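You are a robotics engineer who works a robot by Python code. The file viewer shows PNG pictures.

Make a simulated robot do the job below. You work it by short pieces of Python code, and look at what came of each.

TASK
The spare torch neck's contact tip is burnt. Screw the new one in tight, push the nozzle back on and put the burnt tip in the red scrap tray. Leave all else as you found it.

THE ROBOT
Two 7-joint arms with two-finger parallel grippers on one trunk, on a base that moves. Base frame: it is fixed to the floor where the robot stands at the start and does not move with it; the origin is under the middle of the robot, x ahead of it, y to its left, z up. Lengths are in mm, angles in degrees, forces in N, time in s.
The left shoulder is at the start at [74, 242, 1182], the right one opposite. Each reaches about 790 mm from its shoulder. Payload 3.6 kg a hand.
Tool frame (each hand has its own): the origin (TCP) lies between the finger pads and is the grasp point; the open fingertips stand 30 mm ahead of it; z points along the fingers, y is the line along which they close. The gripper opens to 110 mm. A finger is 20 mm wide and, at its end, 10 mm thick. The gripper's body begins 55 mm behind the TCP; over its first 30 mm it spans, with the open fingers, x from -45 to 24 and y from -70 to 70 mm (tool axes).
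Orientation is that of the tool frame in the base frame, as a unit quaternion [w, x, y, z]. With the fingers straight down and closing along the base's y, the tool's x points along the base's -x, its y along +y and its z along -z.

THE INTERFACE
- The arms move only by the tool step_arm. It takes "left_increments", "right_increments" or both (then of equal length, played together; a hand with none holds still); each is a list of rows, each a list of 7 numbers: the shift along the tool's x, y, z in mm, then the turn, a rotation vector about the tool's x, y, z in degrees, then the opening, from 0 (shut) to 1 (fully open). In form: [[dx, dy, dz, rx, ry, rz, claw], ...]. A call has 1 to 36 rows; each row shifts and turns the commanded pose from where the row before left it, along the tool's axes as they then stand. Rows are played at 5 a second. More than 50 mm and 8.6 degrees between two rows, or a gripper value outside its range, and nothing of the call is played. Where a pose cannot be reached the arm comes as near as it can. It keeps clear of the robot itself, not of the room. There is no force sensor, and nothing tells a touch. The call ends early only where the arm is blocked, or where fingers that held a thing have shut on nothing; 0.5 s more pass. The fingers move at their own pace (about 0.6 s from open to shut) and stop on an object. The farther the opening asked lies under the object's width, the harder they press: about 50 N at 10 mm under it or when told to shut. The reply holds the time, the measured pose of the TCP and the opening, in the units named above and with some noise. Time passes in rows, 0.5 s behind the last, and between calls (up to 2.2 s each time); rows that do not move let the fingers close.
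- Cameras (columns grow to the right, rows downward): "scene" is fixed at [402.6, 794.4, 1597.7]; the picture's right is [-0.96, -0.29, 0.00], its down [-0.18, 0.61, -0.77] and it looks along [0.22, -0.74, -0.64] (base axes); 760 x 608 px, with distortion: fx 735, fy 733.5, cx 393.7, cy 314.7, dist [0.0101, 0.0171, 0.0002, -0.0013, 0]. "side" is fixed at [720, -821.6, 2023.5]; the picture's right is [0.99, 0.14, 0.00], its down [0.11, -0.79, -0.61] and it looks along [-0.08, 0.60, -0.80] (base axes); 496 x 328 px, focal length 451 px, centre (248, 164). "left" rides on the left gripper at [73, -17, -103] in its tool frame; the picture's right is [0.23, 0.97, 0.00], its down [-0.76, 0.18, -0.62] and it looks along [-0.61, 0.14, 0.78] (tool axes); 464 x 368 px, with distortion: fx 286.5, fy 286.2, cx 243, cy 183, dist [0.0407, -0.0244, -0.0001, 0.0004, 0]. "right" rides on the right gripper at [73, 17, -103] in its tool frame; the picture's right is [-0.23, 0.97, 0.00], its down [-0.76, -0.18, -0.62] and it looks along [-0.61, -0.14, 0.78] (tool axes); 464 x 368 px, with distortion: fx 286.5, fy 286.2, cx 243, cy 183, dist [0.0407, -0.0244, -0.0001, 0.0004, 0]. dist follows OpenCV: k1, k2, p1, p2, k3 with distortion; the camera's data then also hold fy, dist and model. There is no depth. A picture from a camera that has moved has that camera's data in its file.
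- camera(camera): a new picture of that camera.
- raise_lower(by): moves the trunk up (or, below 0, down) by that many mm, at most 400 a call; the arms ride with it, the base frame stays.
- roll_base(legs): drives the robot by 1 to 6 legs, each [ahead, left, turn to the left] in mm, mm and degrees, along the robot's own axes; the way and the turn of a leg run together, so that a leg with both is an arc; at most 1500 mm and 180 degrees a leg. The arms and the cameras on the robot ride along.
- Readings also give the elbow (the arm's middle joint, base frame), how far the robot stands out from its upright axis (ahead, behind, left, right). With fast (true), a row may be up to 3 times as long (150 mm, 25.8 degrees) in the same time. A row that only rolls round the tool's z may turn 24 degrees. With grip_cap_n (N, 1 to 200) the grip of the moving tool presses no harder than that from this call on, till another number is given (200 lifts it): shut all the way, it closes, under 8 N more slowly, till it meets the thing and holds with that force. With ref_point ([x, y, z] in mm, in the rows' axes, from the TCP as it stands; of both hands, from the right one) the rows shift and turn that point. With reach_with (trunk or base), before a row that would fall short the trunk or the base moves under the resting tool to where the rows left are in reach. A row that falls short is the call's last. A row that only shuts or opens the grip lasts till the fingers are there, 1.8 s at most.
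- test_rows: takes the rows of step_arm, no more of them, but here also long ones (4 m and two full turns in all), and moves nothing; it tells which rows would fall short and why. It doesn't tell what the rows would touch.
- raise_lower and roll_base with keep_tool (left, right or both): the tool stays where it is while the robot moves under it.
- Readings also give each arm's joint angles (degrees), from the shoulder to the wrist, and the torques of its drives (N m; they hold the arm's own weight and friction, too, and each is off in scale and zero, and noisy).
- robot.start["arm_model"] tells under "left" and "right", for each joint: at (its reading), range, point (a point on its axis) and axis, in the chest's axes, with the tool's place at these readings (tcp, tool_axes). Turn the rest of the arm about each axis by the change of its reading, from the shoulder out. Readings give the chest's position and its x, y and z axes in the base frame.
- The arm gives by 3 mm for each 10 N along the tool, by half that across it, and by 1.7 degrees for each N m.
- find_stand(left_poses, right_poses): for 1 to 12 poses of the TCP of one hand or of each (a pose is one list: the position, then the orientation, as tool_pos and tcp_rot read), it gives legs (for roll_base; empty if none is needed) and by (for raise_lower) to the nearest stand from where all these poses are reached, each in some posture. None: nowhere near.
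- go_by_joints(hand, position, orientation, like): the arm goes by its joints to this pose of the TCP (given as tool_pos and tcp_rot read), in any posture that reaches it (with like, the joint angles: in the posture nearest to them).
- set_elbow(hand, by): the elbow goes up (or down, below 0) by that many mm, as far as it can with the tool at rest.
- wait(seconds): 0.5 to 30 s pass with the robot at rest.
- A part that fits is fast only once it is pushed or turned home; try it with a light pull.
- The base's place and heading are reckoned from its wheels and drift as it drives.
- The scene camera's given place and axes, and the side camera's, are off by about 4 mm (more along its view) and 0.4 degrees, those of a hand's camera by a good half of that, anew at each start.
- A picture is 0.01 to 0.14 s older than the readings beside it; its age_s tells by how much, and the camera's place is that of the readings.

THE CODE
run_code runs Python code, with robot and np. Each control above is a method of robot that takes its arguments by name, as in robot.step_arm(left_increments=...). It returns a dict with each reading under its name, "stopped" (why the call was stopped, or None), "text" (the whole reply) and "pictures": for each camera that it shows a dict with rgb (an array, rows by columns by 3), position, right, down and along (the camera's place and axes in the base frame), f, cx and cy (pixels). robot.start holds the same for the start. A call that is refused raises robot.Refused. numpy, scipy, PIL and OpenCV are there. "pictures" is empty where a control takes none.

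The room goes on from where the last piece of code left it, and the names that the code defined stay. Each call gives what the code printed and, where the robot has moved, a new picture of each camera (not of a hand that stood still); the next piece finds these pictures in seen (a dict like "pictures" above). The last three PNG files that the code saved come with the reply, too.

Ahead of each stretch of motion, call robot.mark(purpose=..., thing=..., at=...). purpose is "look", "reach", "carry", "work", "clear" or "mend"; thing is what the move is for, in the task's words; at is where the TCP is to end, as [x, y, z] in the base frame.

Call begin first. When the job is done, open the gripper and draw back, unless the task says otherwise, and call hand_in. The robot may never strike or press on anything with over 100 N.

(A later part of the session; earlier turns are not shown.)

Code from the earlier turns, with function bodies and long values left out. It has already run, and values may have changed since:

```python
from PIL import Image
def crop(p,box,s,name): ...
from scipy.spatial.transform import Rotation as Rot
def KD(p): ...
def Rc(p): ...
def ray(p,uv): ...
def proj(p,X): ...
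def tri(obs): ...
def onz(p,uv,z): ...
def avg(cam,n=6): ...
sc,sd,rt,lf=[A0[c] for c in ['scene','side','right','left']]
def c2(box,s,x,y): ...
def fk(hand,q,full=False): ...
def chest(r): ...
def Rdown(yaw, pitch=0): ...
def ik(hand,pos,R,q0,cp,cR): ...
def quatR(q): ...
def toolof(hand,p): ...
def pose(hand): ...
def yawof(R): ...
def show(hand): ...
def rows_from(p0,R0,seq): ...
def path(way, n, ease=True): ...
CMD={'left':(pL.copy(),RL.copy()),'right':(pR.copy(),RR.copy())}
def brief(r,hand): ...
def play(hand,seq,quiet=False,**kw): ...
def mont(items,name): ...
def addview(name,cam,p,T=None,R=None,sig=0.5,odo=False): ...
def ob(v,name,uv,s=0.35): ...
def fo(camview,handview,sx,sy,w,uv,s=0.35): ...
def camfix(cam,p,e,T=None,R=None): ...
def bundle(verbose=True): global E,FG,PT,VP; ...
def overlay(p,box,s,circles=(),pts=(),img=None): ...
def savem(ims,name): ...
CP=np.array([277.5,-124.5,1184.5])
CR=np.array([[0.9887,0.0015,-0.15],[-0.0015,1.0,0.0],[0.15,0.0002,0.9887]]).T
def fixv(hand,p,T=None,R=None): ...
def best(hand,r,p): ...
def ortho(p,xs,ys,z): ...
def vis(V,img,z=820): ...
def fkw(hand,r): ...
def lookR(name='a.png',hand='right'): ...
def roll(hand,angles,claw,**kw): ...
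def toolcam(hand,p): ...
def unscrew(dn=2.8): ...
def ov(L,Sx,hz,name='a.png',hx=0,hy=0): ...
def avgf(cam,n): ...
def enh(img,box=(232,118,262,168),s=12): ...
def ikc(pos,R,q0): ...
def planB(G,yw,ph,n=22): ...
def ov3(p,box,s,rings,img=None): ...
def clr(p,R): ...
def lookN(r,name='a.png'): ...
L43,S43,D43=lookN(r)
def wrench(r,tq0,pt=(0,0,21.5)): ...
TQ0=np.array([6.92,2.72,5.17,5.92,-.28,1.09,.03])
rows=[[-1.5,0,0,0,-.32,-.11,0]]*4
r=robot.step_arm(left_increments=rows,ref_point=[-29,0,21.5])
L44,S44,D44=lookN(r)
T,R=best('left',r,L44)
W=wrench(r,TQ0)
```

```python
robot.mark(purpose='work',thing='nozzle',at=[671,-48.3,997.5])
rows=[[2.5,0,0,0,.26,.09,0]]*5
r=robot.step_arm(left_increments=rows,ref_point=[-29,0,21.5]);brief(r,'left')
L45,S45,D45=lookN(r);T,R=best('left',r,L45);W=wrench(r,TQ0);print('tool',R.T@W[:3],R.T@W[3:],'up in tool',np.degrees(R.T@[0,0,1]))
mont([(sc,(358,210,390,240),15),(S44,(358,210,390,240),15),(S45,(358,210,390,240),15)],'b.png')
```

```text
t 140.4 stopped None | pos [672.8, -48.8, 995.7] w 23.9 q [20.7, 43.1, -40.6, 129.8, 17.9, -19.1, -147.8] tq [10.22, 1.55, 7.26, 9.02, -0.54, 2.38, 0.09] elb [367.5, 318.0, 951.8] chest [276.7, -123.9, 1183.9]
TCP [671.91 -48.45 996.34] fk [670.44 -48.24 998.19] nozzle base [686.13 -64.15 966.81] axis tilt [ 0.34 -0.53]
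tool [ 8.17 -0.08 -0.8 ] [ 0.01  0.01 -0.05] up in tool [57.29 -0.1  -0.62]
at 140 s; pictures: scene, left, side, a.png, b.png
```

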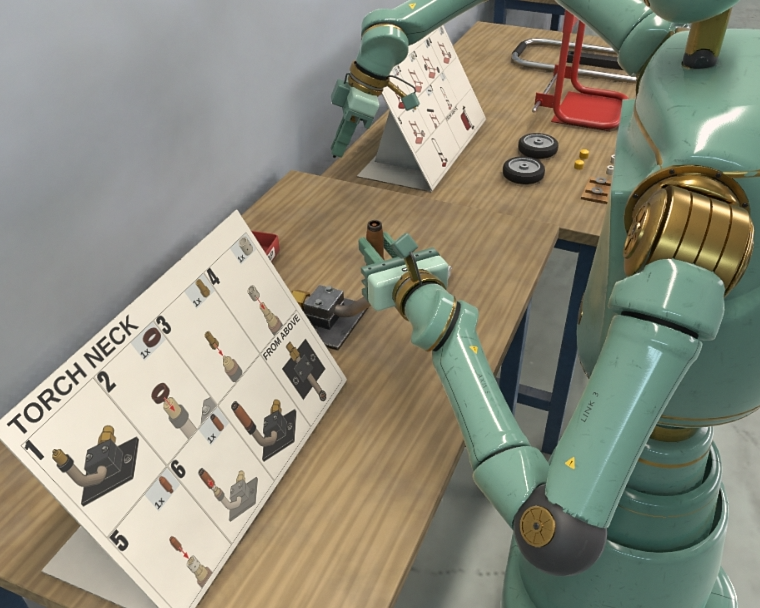

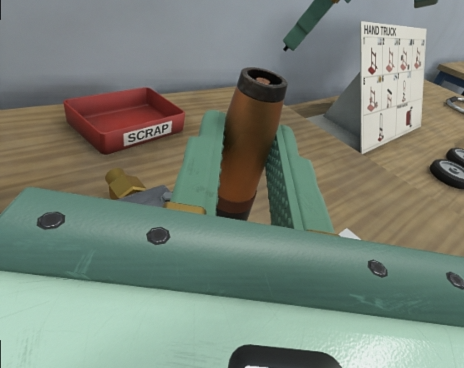

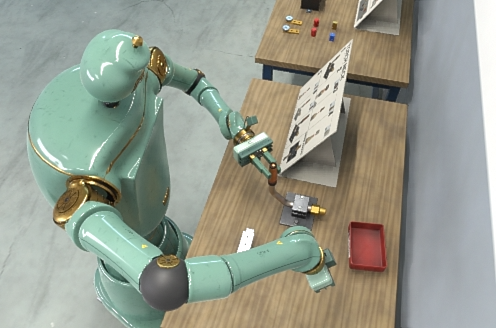

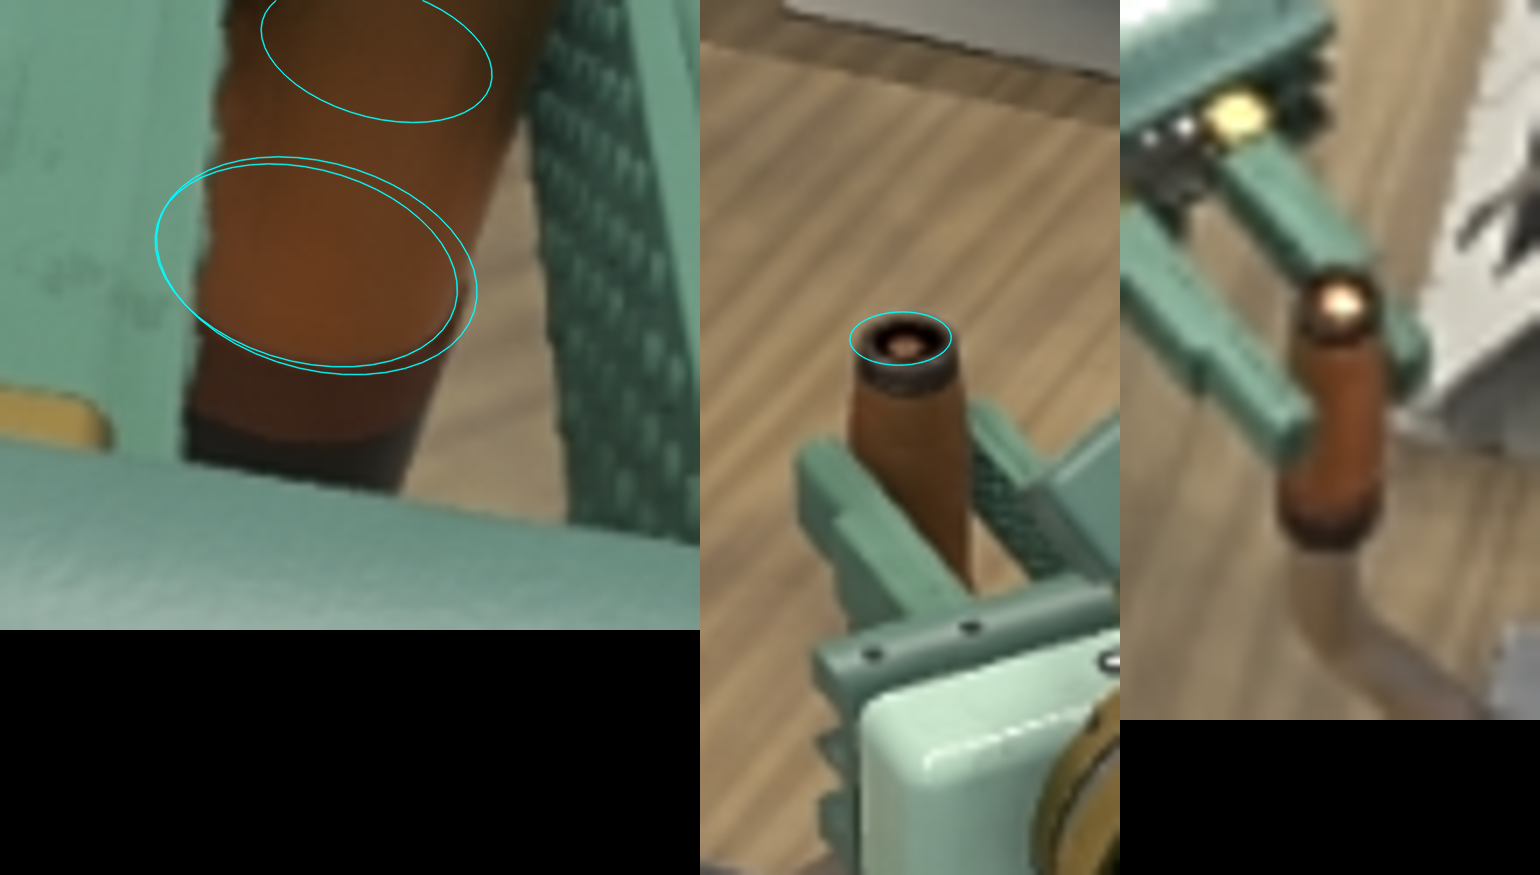

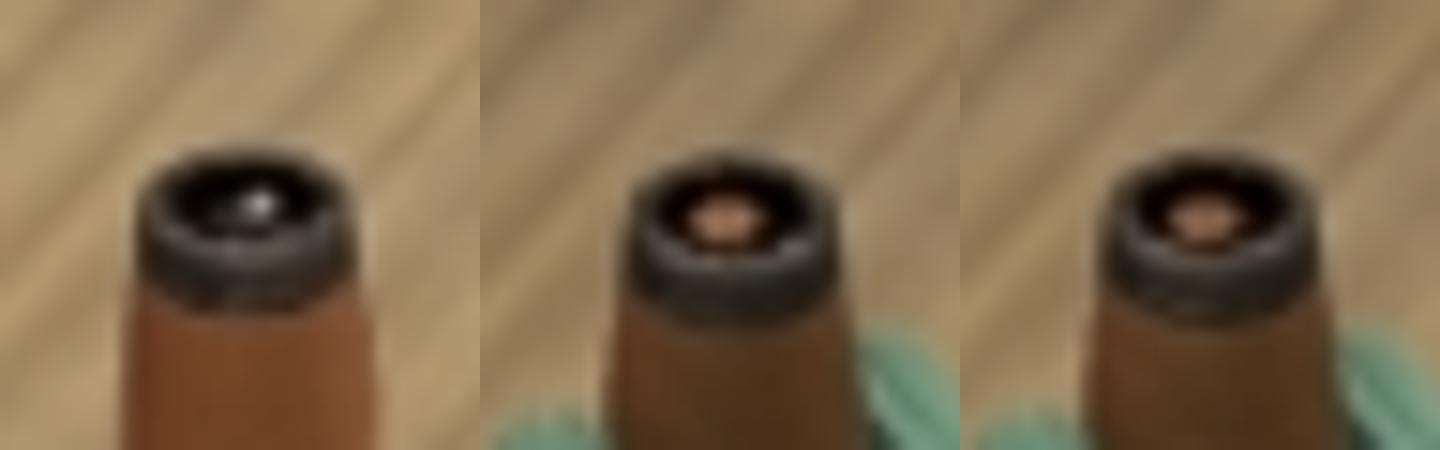

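```python
rows=[[-3,0,0,0,0,0,0],[0,0,0,0,0,0,60/110]]+[[0,0,-8,0,0,0,.65],[0,0,-16,0,0,0,.75],[0,-4,-18,0,0,0,.85],[0,-12,-18,-3,0,0,1],[0,-16,-16,-4,0,0,1],[0,-10,-8,-3,0,0,1]]
t=robot.test_rows(left_increments=rows)['text'];print(t)
T,R=best('left',r,L45)
for w in rows: T=T+R@w[:3];R=R@Rot.from_rotvec(w[3:6],degrees=True).as_matrix()
print(T,R[:,2],[T+R@[0,-70,z] for z in(30,-55,-85)])
if 'every row' in t:
    robot.mark(purpose='clear',thing='nozzle',at=[float(x) for x in T])
    r=robot.step_arm(left_increments=rows);brief(r,'left');brief(r,'right')
S46=avg('scene');R46=avg('right');D46=avg('side');r46=r
mont([(sc,(355,212,395,285),10),(S46,(355,212,395,285),10)],'b.png')
mont([(R46,(270,55,440,160),5),(D46,(335,210,400,280),8)],'a.png')
```

```text
every row is in reach
[649.53  41.64 994.3 ] [ 0.53 -0.85 -0.01] [array([724.78,  53.36, 993.96]), array([679.69, 125.4 , 994.89]), array([663.77, 150.83, 995.22])]
t 142.7 stopped None | pos [648.9, 42.4, 999.9] w 110.0 q [23.9, 69.8, -45.3, 126.5, 13.1, 14.5, -144.4] tq [6.21, 6.94, 6.26, 4.33, 0.03, 0.76, 0.06] elb [348.4, 402.5, 1066.0] chest [275.8, -124.0, 1184.2]
t 142.7 stopped None | pos [836.7, -355.4, 1007.0] w 8.3 q [125.9, 36.9, -132.7, 89.1, -88.3, 50.6, -172.7] tq [15.66, -1.71, 6.37, -2.99, -0.14, -0.31, -0.12] elb [537.3, -534.0, 1285.7] chest [275.8, -124.0, 1184.2]
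at 143 s; pictures: scene, left, side, b.png, a.png
```

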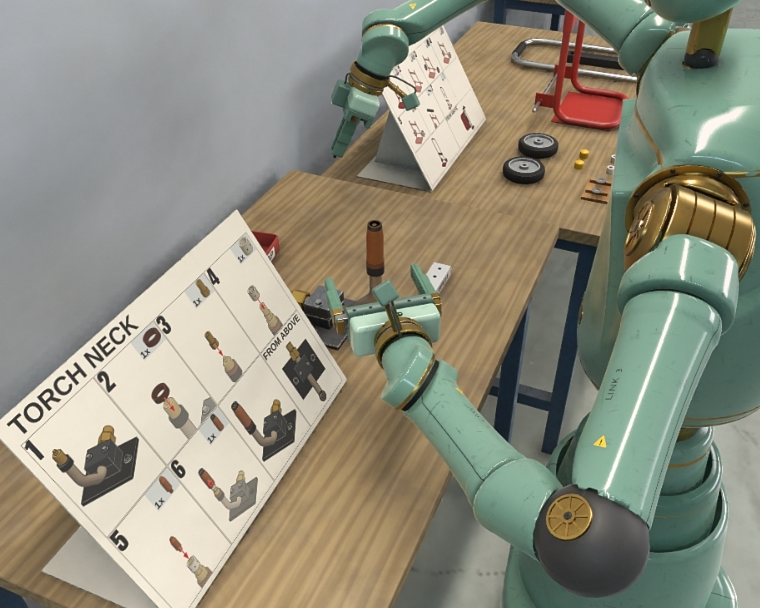

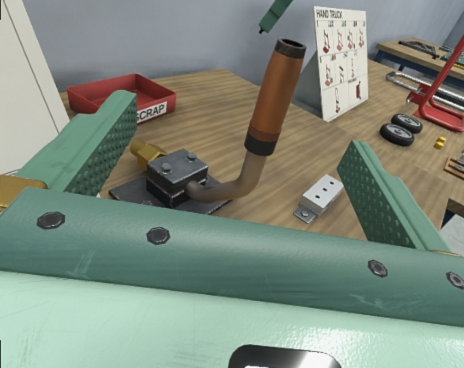

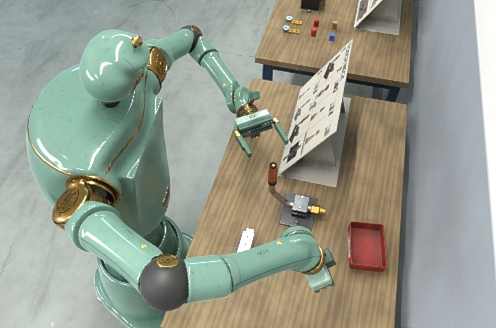

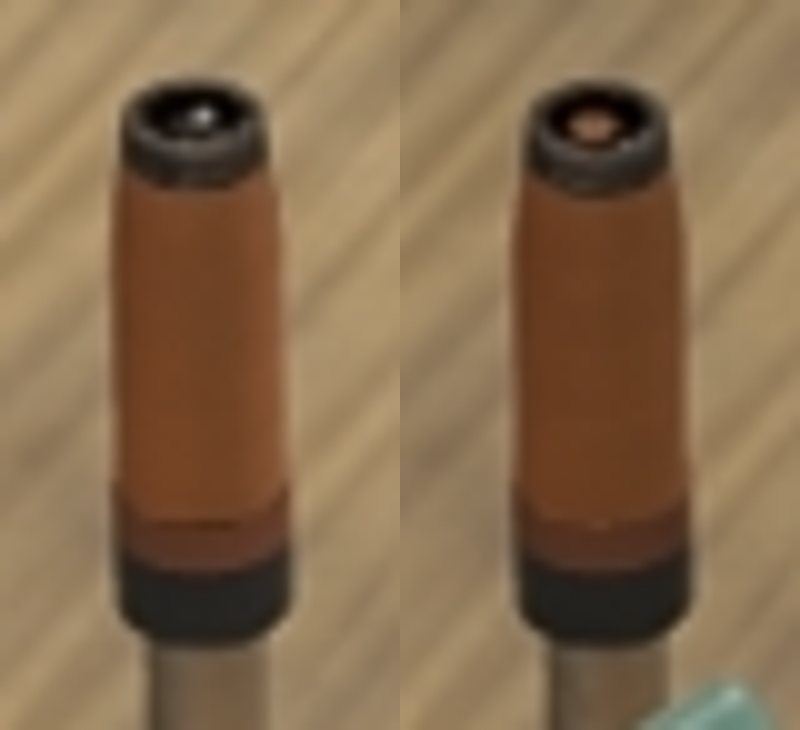

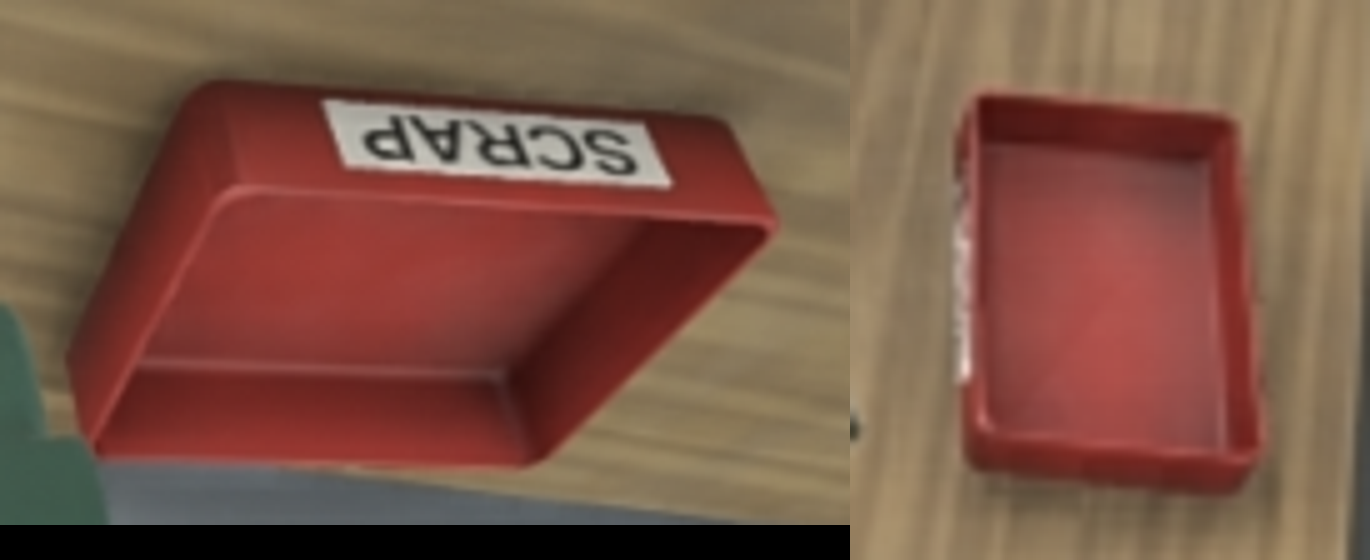

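```python
TR,RR=best('right',r46,R46);V46=fixv('right',R46,TR,RR)
bt=(270,55);bt2=(335,210)
for nm,a,b in [('near right',(224,185),(975,428)),('near left',(785,222),(975,92)),('far left',(535,467),(1238,115)),('far right',(92,457),(1265,455)),('floor far left',(503,378),(1208,160))]:
    print(nm,*tri([(V46,c2(bt,5,*a)),(VP['sd'],c2(bt2,8,b[0]-850,b[1]))]))
print(TR,yawof(RR),np.degrees(np.arccos(-RR[2,2])))
CMD['right']=(TR,RR)
for yy,pp,end in [(15,42,[970,-195,828]),(10,48,[970,-195,828]),(15,35,[965,-200,828])]:
    R=Rdown(yy,pp);Pe=np.array(end)-39*R[:,2]
    seq=path([[*TR,23.7,24,0],[890,-275,975,15,(24+pp)/2,0],[*(Pe+[-8,-5,50]),yy,pp,0],[*Pe,yy,pp,0]],16)
    print(yy,pp,Pe,robot.test_rows(right_increments=rows_from(TR,RR,seq))['text'],ik('right',Pe,R,r46['right_joint angles'],CP,CR))
    print('  cam',Pe+R@[73,17,-103],'finger low',Pe+R@[10,0,30],'body',Pe+R@[24,70,-55],Pe+R@[24,-70,-55])
```

```text
near right [ 928.92 -245.91  855.18] [0.46, 0.46]
near left [ 928.57 -107.67  852.45] [0.3, 0.3]
far left [1025.77 -104.13  851.96] [0.4, 0.4]
far right [1029.64 -239.15  851.84] [0.52, 0.52]
floor far left [1021.16 -108.04  823.63] [0.41, 0.41]
[ 836.86 -354.57 1007.54] 23.694891018038046 24.451912444934383
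15 42 [ 944.79 -201.75  856.98] every row is in reach (array([  93.66,    5.09, -127.7 ,   48.39, -113.24,   28.36, -132.26]), np.float64(0.0), array([ 607.23, -370.39, 1137.16]))
  cam [ 821.42 -217.21  884.68] finger low [ 957.   -198.48  828.  ] body [ 873.9  -148.28  881.8 ] [ 910.13 -283.51  881.8 ]
10 48 [ 941.46 -200.03  854.1 ] every row is in reach (array([  88.72,    8.44, -116.99,   53.75, -145.51,   36.57, -112.98]), np.float64(0.0), array([ 602.67, -385.8 , 1115.22]))
  cam [ 815.02 -205.06  868.77] finger low [ 956.82 -197.32  826.59] body [ 873.24 -140.98  873.06] [ 897.55 -278.86  873.06]
15 35 [ 943.39 -205.79  859.95] every row is in reach (array([  94.55,    2.41, -129.53,   42.04,  -91.48,   34.3 , -154.23]), np.float64(0.0), array([ 607.67, -356.33, 1141.27]))
  cam [ 824.17 -220.14  902.45] finger low [ 952.1  -203.46  829.64] body [ 875.81 -151.43  891.23] [ 912.05 -286.66  891.23]
at 143 s; pictures: scene, side
```

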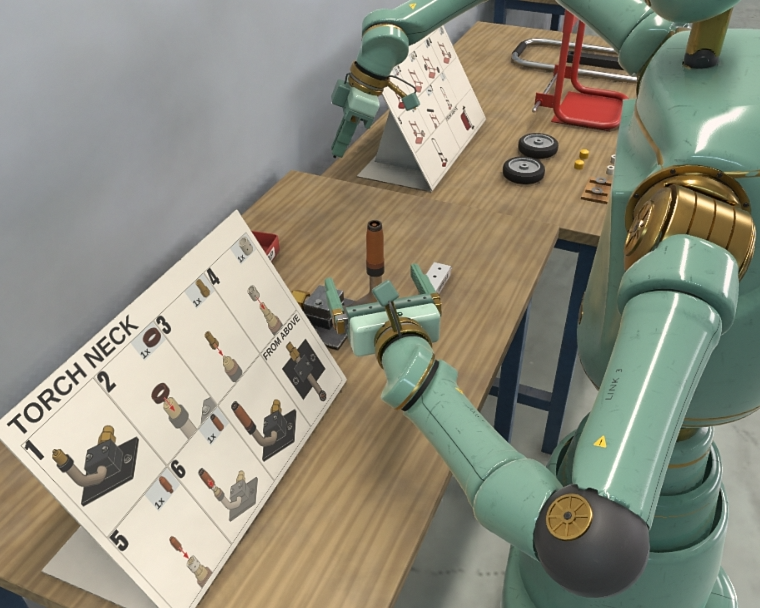

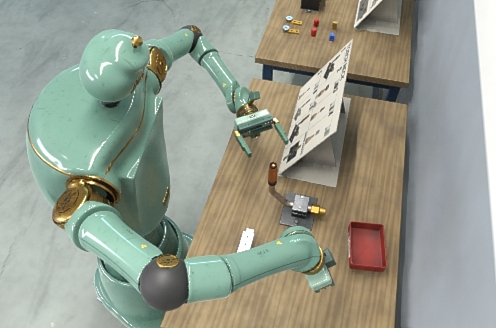

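```python
yy,pp=12,41
R=Rdown(yy,pp);Pe=np.array([978,-195,828])-39*R[:,2];Ph=Pe+[0,0,28]
seq=path([[*TR,23.7,24.4,0],[900,-265,975,16,34,0],[*(Pe+[-3,-3,62]),yy,pp,0],[*Ph,yy,pp,0]],16)
t=robot.test_rows(right_increments=rows_from(TR,RR,seq+[(Pe,R,0)]))['text'];print(t,Pe)
if 'every row' in t:
    robot.mark(purpose='carry',thing='burnt contact tip',at=[float(x) for x in Pe])
    r=play('right',seq);r47=r;print(Ph)
    R47=avg('right');D47=avg('side');mont([(R47,(100,20,400,240),3),(D47,(310,200,400,290),6)],'a.png')
```

```text
every row is in reach [ 952.97 -200.32  857.43]
t 146.7 stopped None | pos [951.6, -198.3, 885.6] w 8.3 q [96.6, 4.1, -126.7, 47.8, -109.9, 33.6, -135.7] tq [19.58, 0.71, 4.35, -3.19, -0.3, -0.32, -0.09] elb [606.5, -365.1, 1153.7] chest [275.8, -123.8, 1184.7]
right [ 952.2  -198.01  887.03] yaw 12.27 tilt [36.94  7.81]
[ 952.97 -200.32  885.43]
at 147 s; pictures: scene, right, left, side, a.png
```

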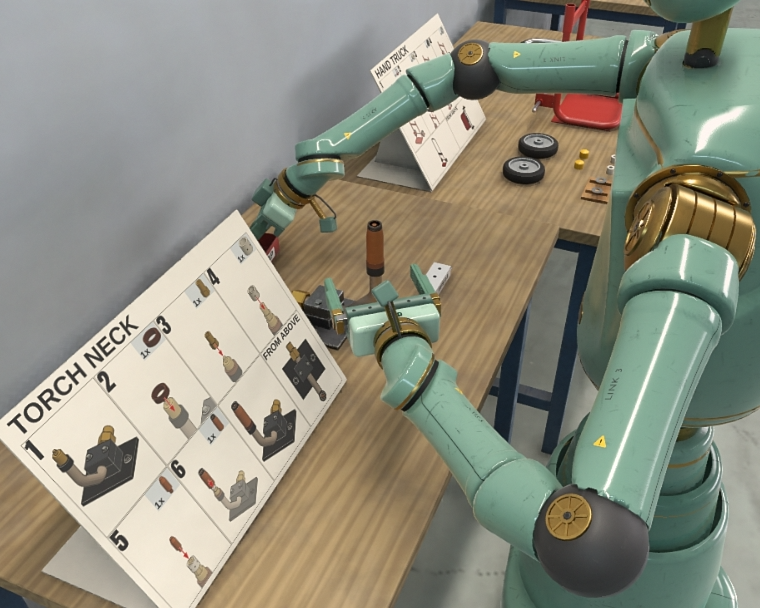

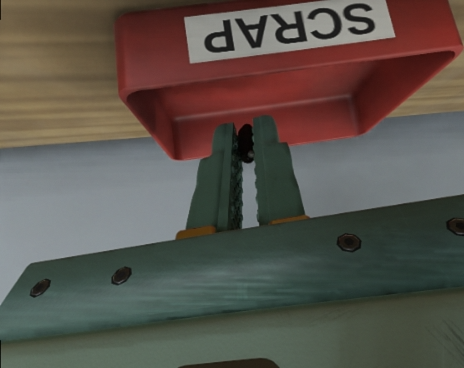

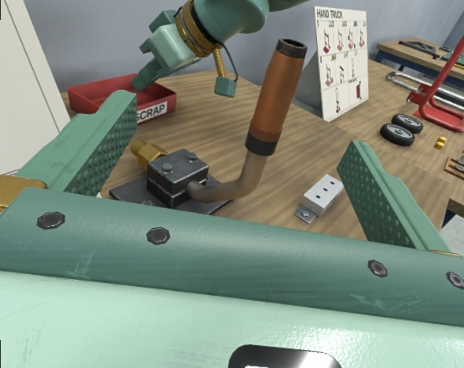

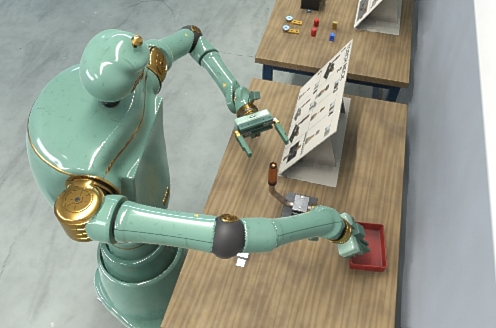

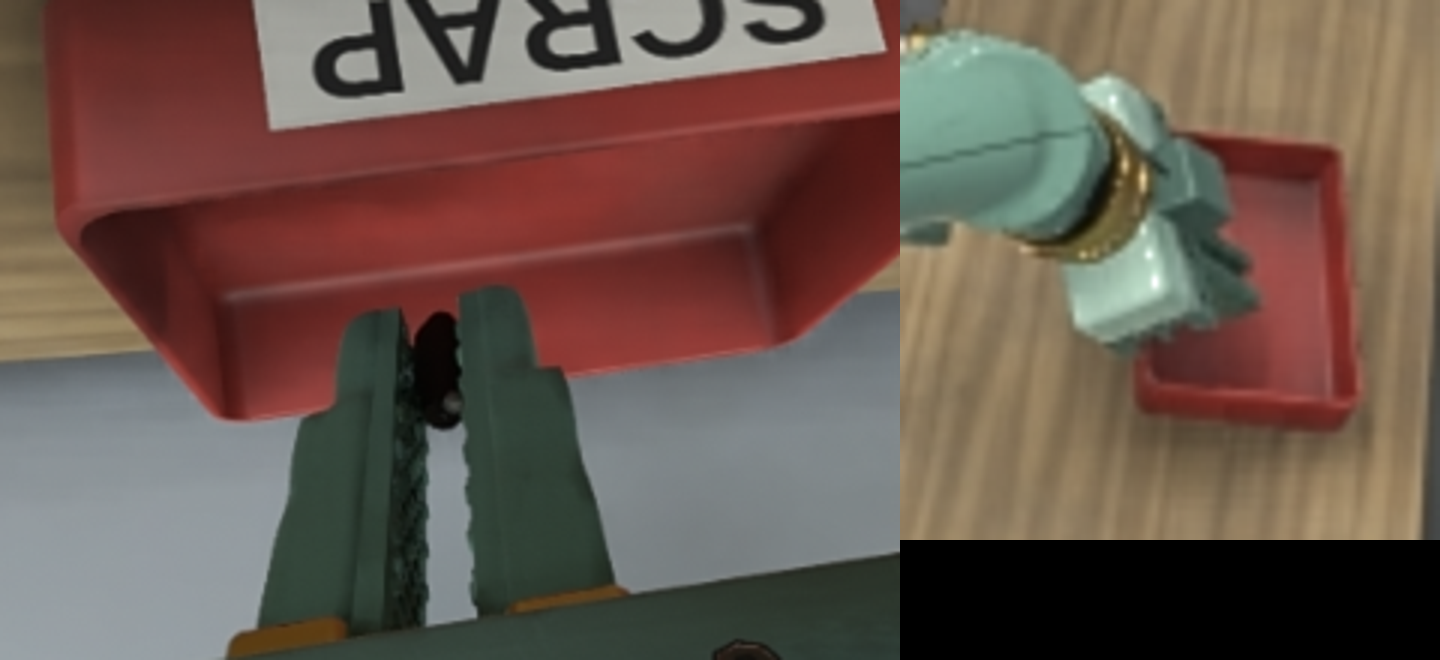

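```python
Pe2=Pe+[1.5,0,-1]
seq=path([[*Ph,yy,pp,0],[*Pe2,yy,pp,0]],6)
r=play('right',seq)
if not r['stopped'] and abs(r['right_tool_pos'][2]-Pe2[2])<4:
    end=np.array([865,-275,985.])
    seq=[(Pe2,R,28/110)]+path([[*Pe2,yy,pp,28],[*(Pe2+[-12,-3,42]),yy,pp,30],[*end,yy,34,110]],11)
    t=robot.test_rows(right_increments=rows_from(*CMD['right'],seq))['text'];print(t)
    if 'every row' in t:
        robot.mark(purpose='clear',thing='burnt contact tip',at=[float(x) for x in end])
        r=play('right',seq)
R48=avg('right');D48=avg('side');S48=avg('scene');L48=avg('left')
mont([(D46,(335,210,400,280),8),(D48,(335,210,400,280),8),(L48,(235,30,315,170),4)],'a.png')
dif=np.abs(S48['rgb'].astype(float)/S48['rgb'][400:,:150].mean()-sc['rgb'].astype(float)/sc['rgb'][400:,:150].mean()).max(2)
Image.fromarray(np.clip(dif*500,0,255).astype(np.uint8)).save('b.png')
```

```text
t 148.3 stopped None | pos [954.9, -198.3, 857.9] w 8.3 q [91.8, 2.1, -126.0, 41.4, -108.5, 31.4, -138.4] tq [19.09, -0.54, 3.86, -3.27, -0.31, -0.42, -0.08] elb [604.3, -351.9, 1130.5] chest [275.8, -123.8, 1184.7]
right [ 954.7  -200.57  857.07] yaw 12.19 tilt [36.93  7.8 ]
every row is in reach
t 151.5 stopped None | pos [866.2, -274.8, 985.7] w 109.6 q [118.5, 26.5, -127.7, 88.5, -115.0, 47.2, -132.0] tq [16.24, -0.63, 6.18, -3.07, -0.26, -0.19, -0.14] elb [577.2, -482.3, 1265.7] chest [275.8, -123.8, 1184.3]
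right [ 866.87 -274.82  987.01] yaw 12.16 tilt [31.71  6.61]
at 151 s; pictures: scene, right, side, a.png, b.png
```

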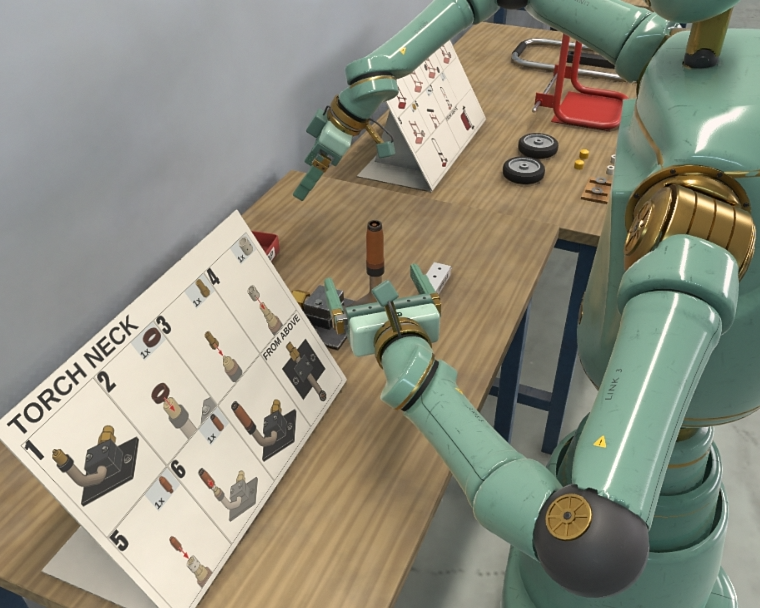

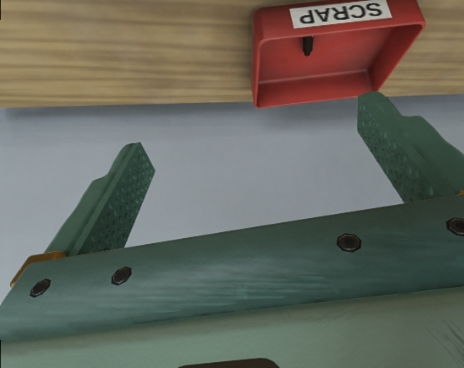

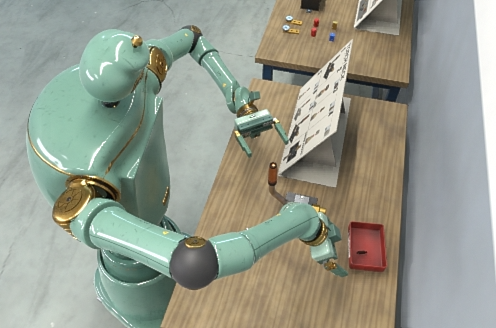

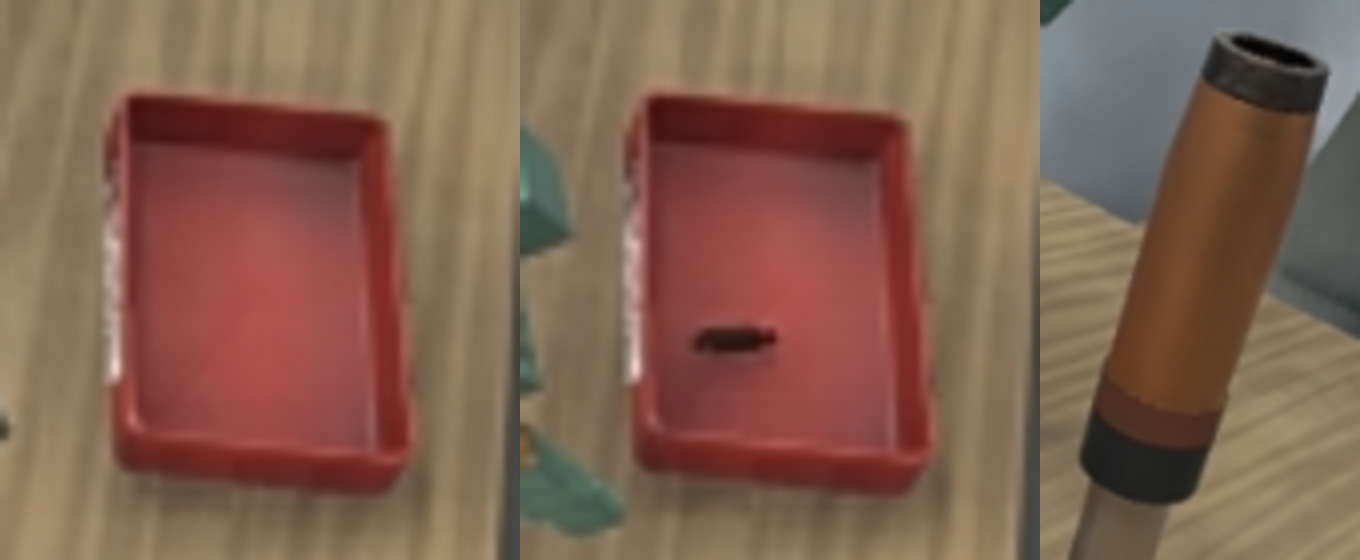

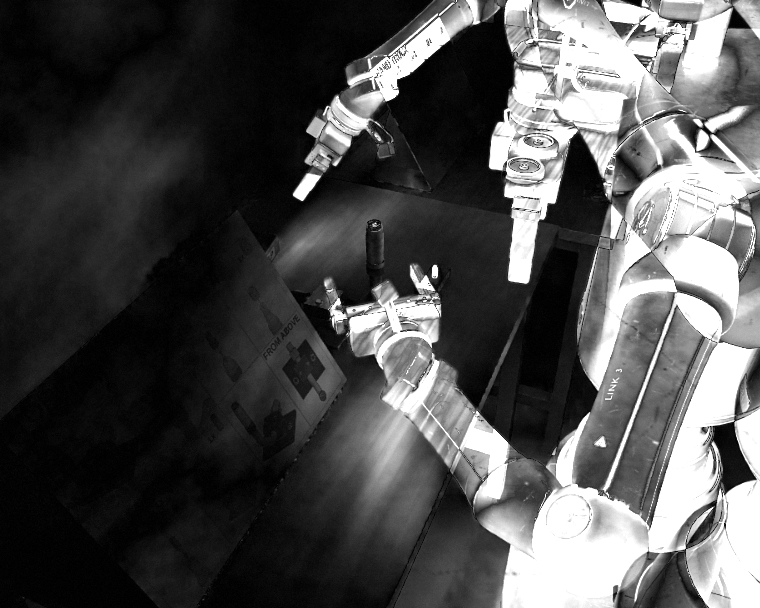

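Request:
hand_in()

```text
Handed in.
```

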